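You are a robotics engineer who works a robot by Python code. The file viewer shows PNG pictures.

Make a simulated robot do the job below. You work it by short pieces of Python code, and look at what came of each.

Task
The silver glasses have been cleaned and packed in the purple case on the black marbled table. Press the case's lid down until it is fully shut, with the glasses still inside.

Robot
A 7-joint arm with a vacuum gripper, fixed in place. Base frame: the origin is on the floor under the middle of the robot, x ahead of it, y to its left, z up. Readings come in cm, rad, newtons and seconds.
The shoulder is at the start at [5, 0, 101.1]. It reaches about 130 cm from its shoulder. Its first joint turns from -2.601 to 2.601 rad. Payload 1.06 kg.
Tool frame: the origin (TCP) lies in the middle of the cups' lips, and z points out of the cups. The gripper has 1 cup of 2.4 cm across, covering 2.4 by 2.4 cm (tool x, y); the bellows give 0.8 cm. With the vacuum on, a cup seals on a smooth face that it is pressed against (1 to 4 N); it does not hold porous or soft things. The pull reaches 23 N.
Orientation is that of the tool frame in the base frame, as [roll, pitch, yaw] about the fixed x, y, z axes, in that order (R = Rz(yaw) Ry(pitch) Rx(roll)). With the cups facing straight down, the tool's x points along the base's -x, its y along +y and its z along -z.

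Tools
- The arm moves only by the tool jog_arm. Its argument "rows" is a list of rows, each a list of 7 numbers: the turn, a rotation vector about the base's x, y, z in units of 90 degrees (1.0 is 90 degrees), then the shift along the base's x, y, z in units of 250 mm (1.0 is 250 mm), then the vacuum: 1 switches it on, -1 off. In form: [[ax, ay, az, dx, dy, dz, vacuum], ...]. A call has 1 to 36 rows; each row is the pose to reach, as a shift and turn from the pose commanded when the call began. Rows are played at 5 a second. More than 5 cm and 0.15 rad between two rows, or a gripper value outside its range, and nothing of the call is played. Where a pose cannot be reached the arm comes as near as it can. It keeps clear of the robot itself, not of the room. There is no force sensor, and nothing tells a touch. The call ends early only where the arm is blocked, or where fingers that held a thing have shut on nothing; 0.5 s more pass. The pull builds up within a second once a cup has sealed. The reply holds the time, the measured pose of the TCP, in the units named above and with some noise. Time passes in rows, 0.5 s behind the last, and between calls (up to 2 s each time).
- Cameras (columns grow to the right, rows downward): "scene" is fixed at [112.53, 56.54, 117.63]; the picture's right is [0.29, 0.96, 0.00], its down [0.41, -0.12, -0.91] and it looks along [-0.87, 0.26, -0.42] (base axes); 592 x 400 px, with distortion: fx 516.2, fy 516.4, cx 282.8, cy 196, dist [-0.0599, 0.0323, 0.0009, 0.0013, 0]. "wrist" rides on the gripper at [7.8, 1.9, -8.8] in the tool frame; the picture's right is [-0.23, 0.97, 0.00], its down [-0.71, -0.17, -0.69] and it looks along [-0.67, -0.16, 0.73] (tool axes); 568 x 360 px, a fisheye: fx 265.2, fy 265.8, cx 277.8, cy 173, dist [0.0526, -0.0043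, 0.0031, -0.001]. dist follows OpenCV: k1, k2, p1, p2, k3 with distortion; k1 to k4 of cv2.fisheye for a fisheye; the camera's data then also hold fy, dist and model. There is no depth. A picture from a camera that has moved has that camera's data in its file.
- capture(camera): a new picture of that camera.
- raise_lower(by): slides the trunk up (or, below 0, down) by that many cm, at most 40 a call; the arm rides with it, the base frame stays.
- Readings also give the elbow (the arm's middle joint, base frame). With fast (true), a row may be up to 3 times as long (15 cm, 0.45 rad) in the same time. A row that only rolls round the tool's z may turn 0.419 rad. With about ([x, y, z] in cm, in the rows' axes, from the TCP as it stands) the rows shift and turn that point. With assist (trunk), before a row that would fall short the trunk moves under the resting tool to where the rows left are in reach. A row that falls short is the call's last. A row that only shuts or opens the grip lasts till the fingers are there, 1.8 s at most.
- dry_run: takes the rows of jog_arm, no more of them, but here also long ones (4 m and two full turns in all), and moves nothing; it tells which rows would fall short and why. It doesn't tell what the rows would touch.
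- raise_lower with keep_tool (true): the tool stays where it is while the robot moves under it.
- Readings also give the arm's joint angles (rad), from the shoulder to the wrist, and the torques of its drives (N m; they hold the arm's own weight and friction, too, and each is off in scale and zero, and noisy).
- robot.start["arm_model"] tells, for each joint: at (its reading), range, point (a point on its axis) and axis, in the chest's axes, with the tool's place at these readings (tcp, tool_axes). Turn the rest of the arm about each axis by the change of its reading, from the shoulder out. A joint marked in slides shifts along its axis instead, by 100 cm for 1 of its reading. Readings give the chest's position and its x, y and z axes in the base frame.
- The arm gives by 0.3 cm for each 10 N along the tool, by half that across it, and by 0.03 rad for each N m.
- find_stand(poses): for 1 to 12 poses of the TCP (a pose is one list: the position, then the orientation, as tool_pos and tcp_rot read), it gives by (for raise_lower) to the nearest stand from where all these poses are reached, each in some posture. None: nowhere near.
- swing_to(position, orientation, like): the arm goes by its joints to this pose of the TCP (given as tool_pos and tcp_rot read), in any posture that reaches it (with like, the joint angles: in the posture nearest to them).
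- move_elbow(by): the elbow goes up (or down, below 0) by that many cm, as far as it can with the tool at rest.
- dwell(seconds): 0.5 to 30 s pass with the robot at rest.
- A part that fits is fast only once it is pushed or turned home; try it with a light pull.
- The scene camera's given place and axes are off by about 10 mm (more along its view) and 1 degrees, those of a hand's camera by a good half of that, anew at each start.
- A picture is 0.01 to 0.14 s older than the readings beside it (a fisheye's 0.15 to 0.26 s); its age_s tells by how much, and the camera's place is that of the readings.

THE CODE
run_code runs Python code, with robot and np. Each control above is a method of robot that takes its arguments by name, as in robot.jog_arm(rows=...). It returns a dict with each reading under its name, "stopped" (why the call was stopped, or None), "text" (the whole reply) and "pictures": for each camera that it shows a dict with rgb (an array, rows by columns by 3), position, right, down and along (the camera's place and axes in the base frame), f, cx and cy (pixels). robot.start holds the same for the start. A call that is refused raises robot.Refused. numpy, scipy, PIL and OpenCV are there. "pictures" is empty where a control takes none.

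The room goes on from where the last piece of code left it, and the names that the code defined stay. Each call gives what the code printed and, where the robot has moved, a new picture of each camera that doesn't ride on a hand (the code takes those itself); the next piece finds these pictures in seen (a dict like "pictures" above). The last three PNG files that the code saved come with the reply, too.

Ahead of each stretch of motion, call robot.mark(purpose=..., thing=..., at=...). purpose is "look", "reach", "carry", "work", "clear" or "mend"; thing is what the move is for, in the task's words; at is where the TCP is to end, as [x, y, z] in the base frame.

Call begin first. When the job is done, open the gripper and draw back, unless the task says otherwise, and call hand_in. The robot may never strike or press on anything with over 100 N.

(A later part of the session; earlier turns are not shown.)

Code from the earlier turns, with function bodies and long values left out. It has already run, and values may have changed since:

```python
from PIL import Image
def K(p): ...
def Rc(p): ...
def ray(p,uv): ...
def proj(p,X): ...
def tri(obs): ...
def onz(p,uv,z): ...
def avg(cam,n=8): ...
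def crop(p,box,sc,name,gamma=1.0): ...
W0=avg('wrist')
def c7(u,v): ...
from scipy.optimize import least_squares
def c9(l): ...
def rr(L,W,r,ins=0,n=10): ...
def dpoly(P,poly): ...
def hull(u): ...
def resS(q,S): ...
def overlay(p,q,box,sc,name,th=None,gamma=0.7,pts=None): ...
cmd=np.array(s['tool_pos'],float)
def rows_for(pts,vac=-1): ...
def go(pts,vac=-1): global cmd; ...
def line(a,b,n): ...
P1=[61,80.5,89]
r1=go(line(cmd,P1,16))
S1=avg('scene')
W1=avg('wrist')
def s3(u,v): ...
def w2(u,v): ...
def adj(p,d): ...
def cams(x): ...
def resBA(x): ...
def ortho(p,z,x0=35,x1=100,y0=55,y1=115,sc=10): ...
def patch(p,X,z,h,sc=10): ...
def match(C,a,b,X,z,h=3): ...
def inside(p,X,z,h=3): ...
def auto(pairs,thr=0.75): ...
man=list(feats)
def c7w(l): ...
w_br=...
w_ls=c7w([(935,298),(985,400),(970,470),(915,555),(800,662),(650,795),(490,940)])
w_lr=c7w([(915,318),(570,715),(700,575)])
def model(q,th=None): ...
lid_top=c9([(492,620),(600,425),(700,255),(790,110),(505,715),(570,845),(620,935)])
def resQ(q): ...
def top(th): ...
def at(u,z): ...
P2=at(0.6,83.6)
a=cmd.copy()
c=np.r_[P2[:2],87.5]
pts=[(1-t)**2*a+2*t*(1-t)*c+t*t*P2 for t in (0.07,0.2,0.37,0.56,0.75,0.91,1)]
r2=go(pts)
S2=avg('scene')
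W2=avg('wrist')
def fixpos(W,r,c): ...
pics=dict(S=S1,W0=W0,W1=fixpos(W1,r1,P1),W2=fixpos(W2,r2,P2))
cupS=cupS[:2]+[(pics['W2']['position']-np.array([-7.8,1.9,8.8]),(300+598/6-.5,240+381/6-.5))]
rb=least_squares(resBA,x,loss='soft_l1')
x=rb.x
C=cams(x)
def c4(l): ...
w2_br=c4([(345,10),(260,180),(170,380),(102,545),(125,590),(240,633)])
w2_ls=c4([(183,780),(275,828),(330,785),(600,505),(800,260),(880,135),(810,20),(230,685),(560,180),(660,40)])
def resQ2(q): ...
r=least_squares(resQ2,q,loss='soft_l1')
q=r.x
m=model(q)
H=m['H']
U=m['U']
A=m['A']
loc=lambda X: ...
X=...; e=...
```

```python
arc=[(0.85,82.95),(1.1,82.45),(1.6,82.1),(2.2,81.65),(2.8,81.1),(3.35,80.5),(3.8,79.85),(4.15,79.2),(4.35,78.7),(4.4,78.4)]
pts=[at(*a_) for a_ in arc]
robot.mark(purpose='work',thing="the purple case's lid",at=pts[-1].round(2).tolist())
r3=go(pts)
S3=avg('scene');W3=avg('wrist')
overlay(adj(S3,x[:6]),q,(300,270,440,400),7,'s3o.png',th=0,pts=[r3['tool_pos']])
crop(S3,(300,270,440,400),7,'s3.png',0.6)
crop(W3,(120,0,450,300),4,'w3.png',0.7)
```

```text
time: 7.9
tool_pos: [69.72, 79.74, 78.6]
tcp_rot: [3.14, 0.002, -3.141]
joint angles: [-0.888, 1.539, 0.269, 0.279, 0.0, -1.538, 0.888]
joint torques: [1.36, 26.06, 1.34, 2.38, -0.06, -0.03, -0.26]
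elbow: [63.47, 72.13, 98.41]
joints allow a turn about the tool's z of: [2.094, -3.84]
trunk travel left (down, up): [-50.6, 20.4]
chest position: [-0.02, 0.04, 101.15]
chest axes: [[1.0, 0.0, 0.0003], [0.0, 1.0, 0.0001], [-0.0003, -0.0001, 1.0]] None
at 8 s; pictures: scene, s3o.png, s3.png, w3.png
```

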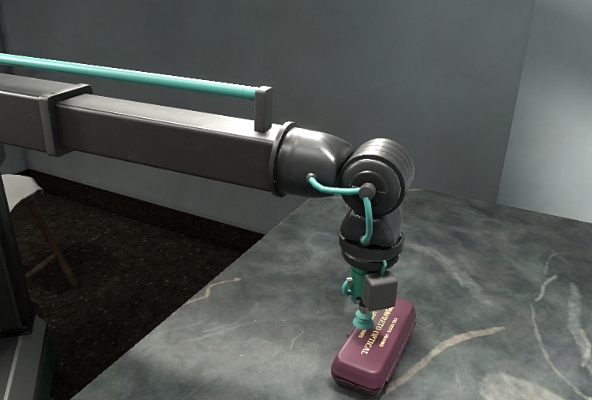

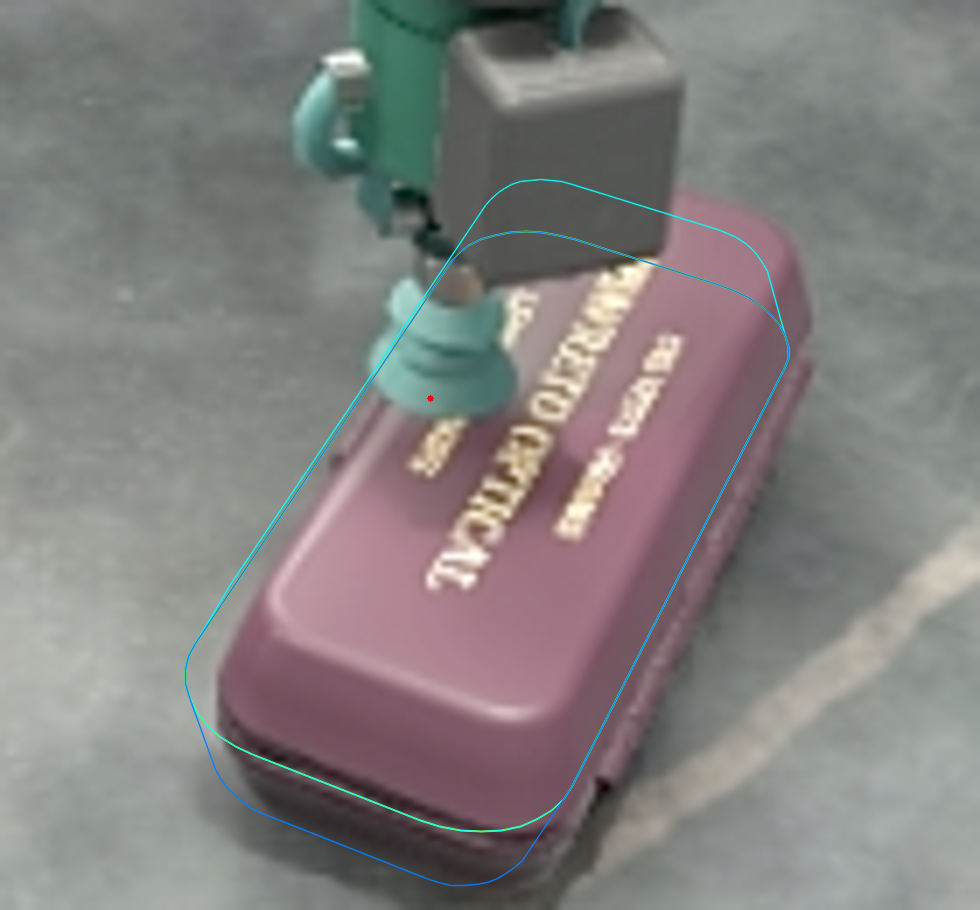

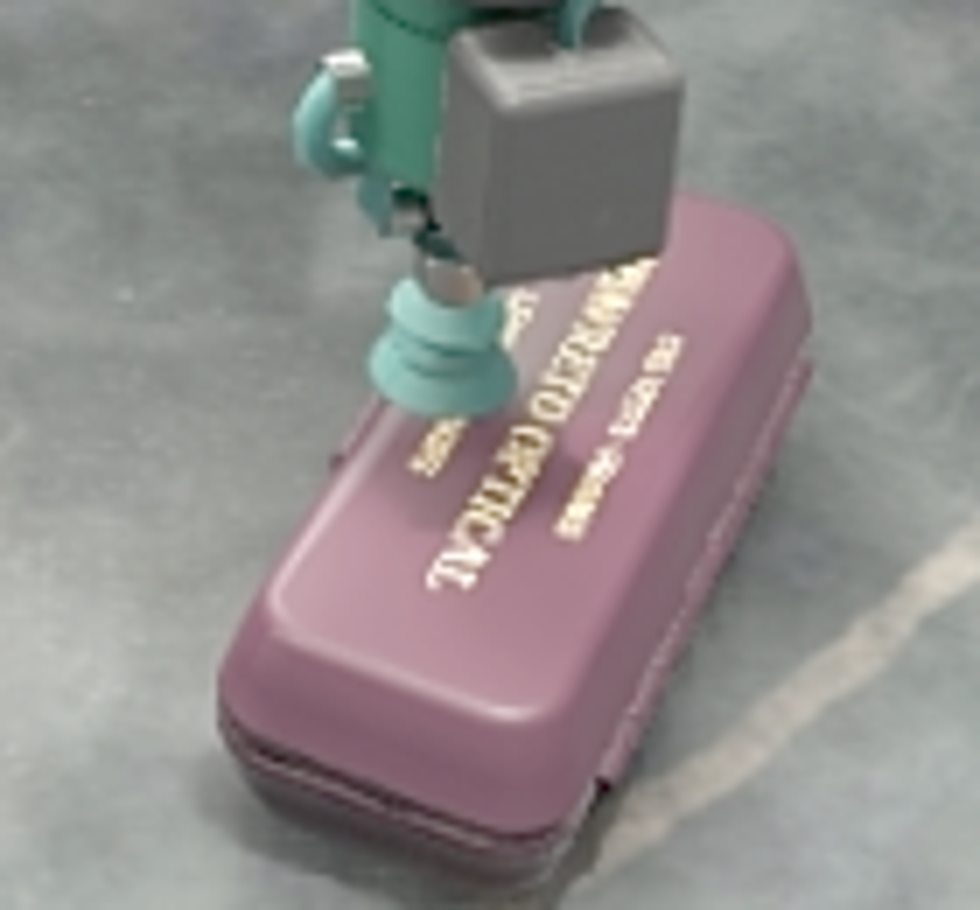

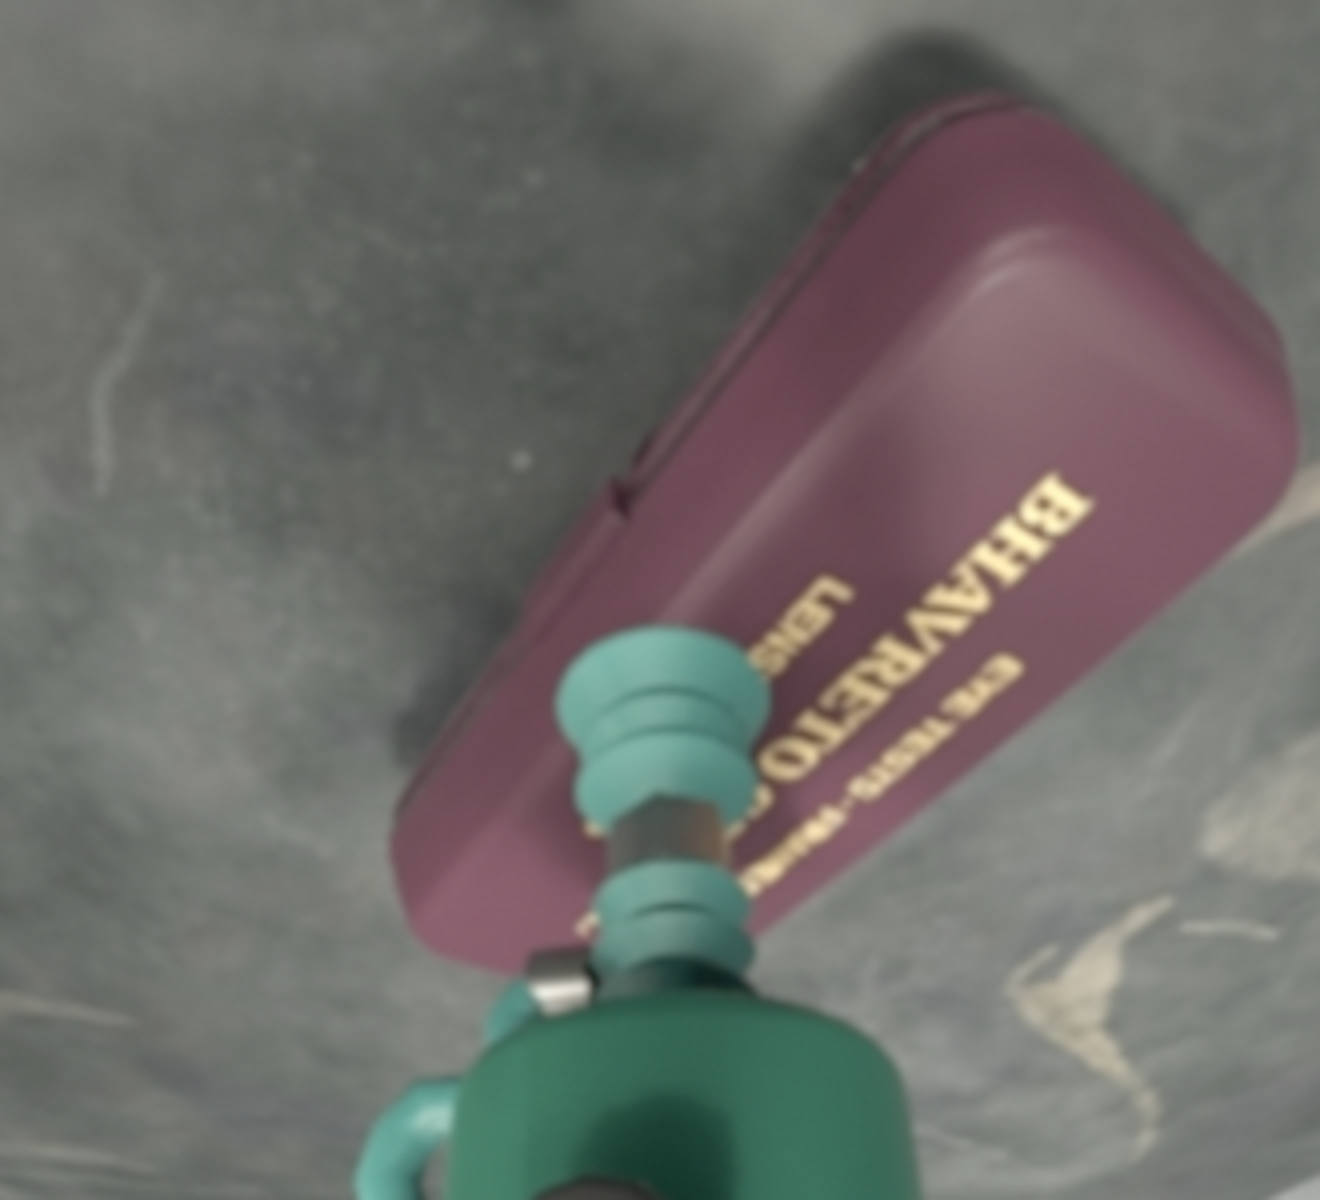

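```python
pts=[at(4.38,78.15),at(4.35,77.9),at(4.32,77.7),at(4.3,77.5)]
robot.mark(purpose='work',thing="the purple case's lid",at=pts[-1].round(2).tolist())
r4=go(pts)
S4=avg('scene');W4=avg('wrist')
crop(S4,(300,270,440,400),7,'s4.png',0.6)
crop(W4,(120,0,450,300),4,'w4.png',0.7)
```

```text
time: 9.2
tool_pos: [69.81, 79.89, 77.96]
tcp_rot: [3.138, 0.004, -3.139]
joint angles: [-0.89, 1.532, 0.271, 0.279, 0.0, -1.529, 0.888]
joint torques: [0.79, 18.8, 3.69, 4.75, 0.13, 0.34, -0.26]
elbow: [63.52, 72.31, 97.65]
joints allow a turn about the tool's z of: [2.094, -3.84]
trunk travel left (down, up): [-50.6, 20.4]
chest position: [-0.07, -0.23, 101.18]
chest axes: [[1.0, -0.0002, 0.0009], [0.0002, 1.0, 0.0009], [-0.0009, -0.0009, 1.0]] None
at 9 s; pictures: scene, s4.png, w4.png
```

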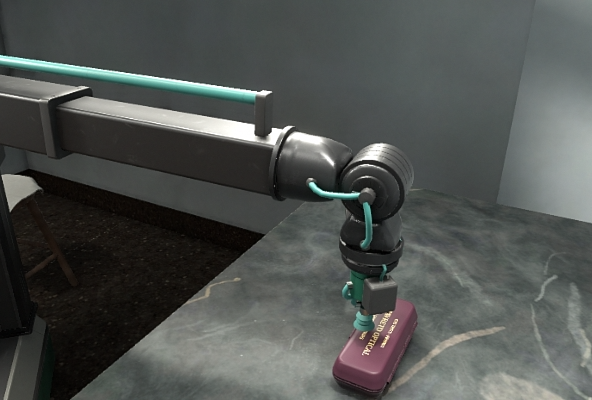

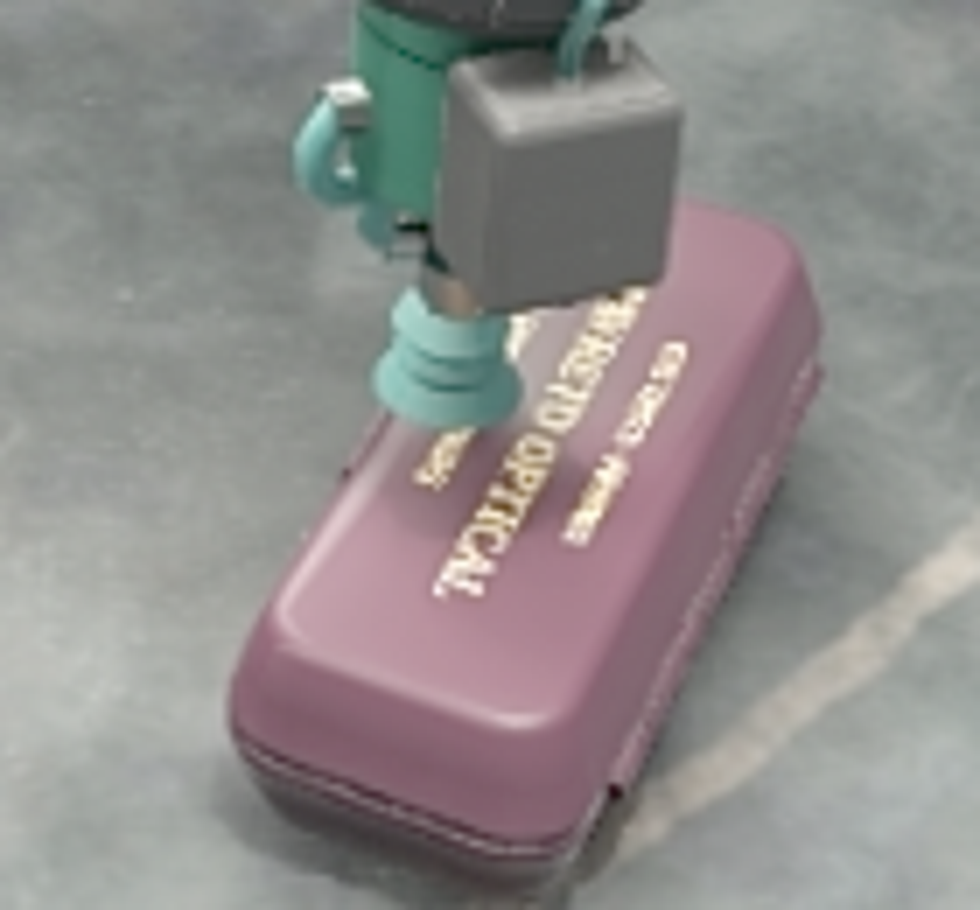

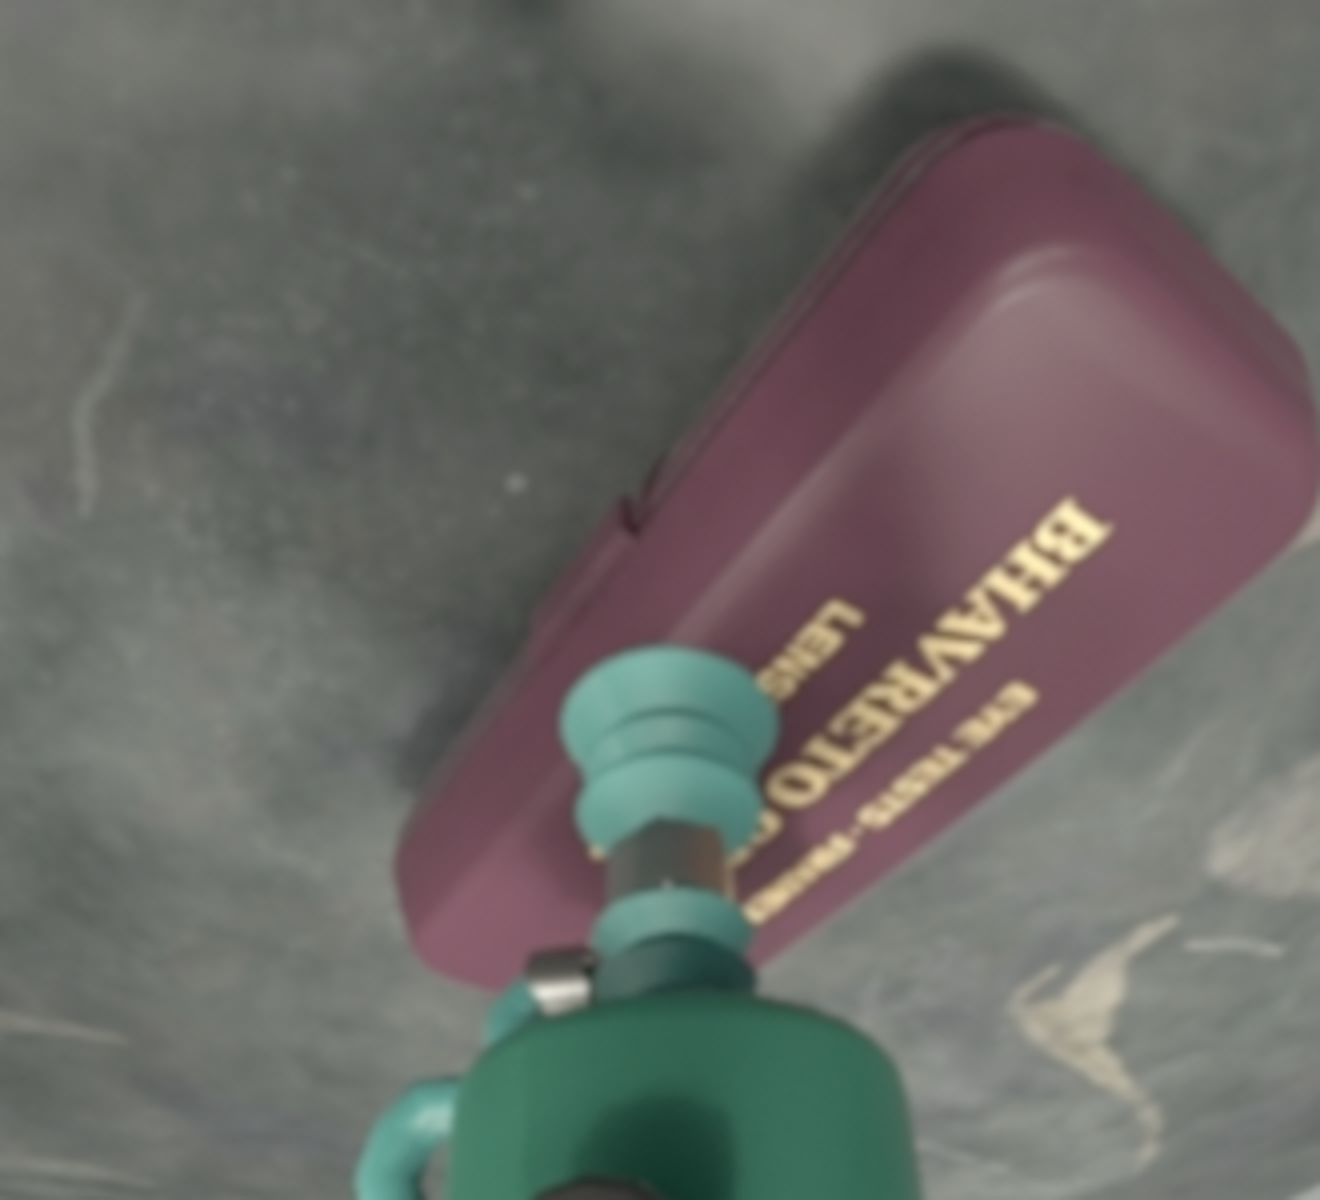

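```python
S4=avg('scene',20)
a_=crop(S3,(325,360,395,400),16,'t.png',0.5);b_=crop(S4,(325,360,395,400),16,'t.png',0.5)
import os;os.remove('t.png')
Image.fromarray(np.vstack([a_,b_])).save('seam.png')
```

```text
at 9 s; pictures: seam.png
```

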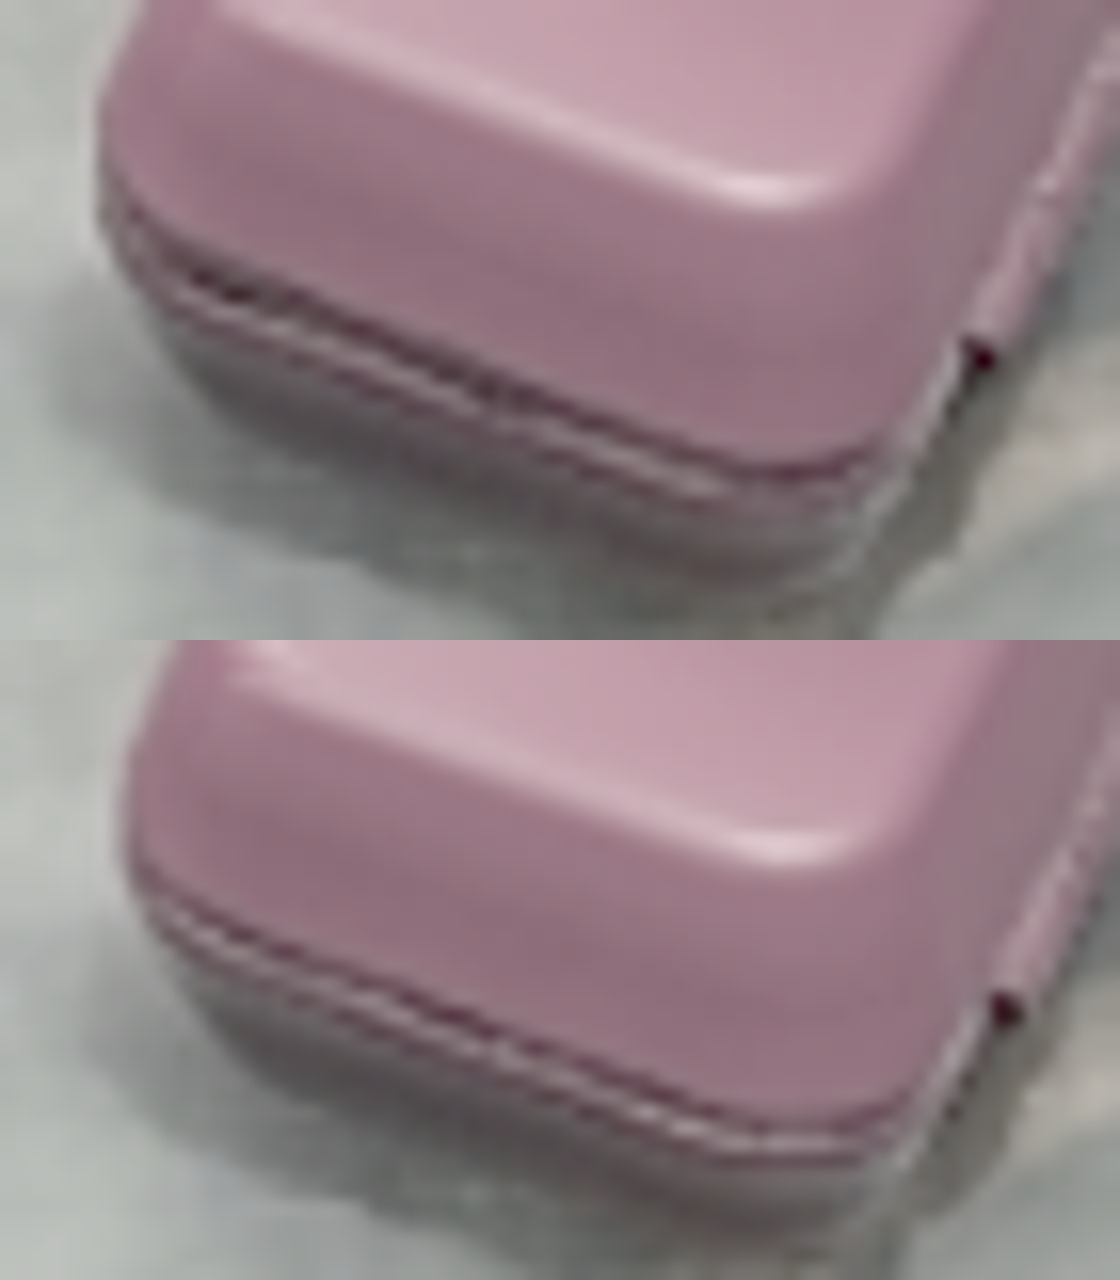

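```python
pts=[at(4.3,78.3),at(4.3,79.6),at(4.4,82),at(4.8,85.5),at(5.3,88.5),at(5.6,90)]
robot.mark(purpose='clear',thing="the purple case's lid",at=pts[-1].round(2).tolist())
r5=go(pts)
S5=avg('scene',16);W5=avg('wrist')
a_=crop(S4,(325,360,395,400),16,'seam.png',0.5);b_=crop(S5,(325,360,395,400),16,'seam.png',0.5)
Image.fromarray(np.vstack([a_,b_])).save('seam.png')
crop(S5,(300,270,440,400),7,'s5.png',0.6)
crop(W5,(0,0,568,360),2,'w5.png',0.7)
```

```text
time: 10.8
tool_pos: [68.95, 79.01, 90.19]
tcp_rot: [3.141, 0.001, -3.14]
joint angles: [-0.89, 1.653, 0.265, 0.274, 0.0, -1.653, 0.89]
joint torques: [0.55, 29.59, 4.76, 4.54, 0.03, -0.15, -0.19]
elbow: [62.48, 70.88, 108.82]
joints allow a turn about the tool's z of: [2.094, -3.84]
trunk travel left (down, up): [-50.6, 20.4]
chest position: [0.1, -0.01, 101.13]
chest axes: [[1.0, 0.0, 0.0001], [0.0, 1.0, -0.0001], [-0.0001, 0.0001, 1.0]] None
at 11 s; pictures: scene, seam.png, s5.png, w5.png
```

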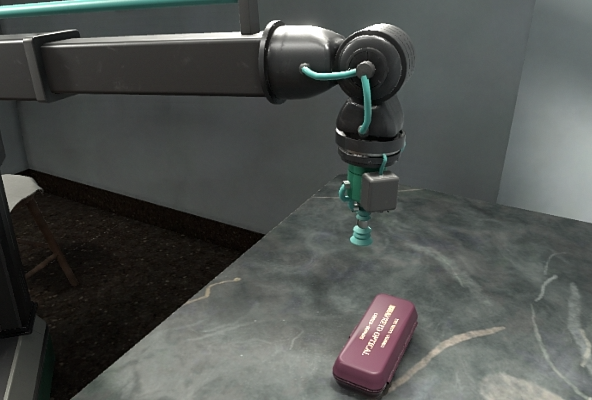

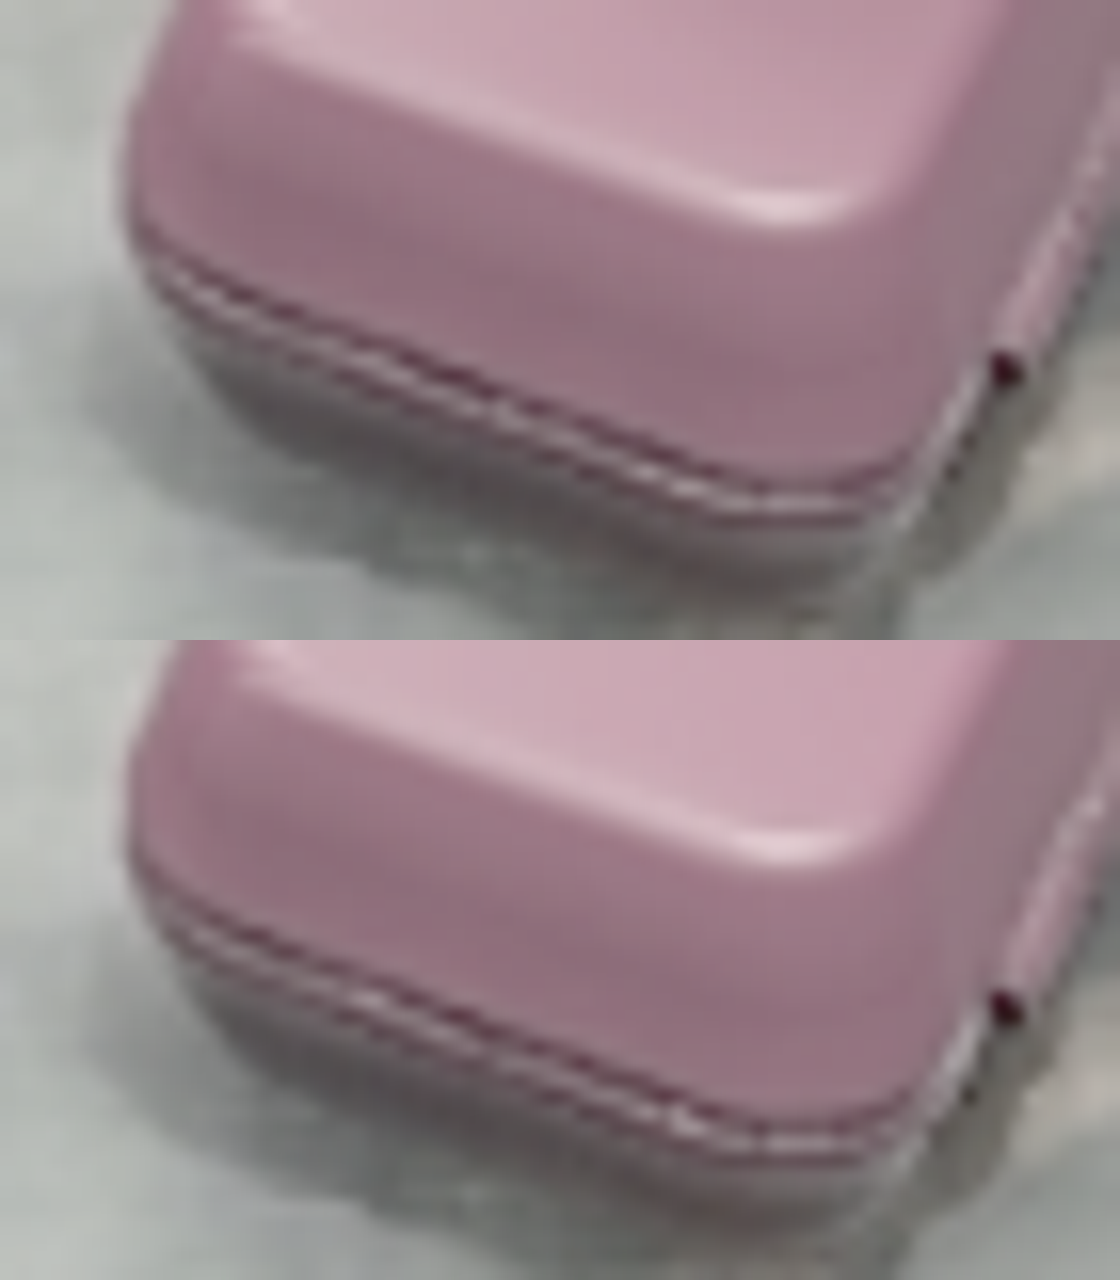

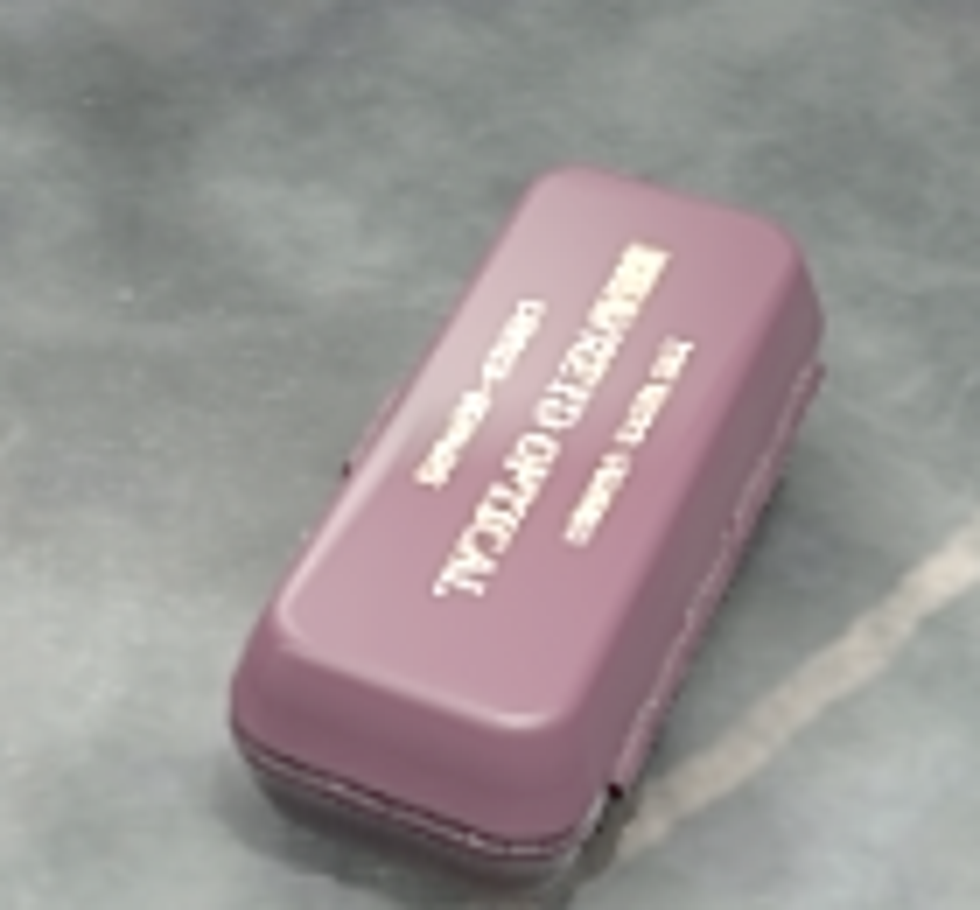

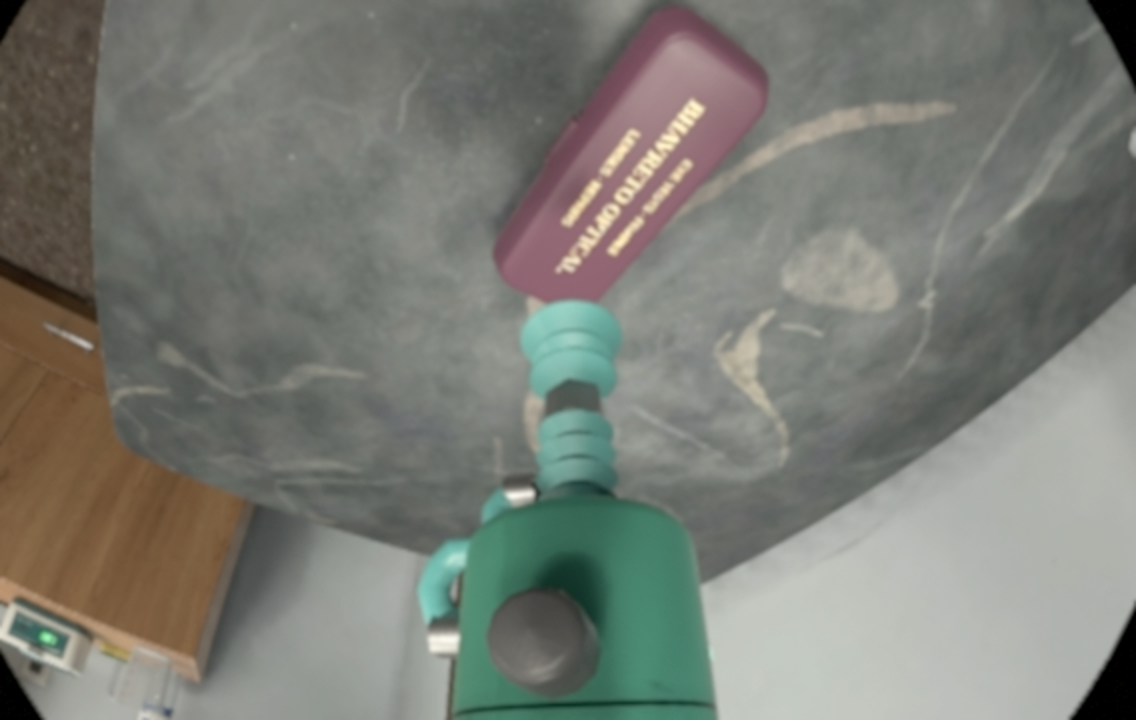

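Request:
hand_in()

```text
Handed in.
```

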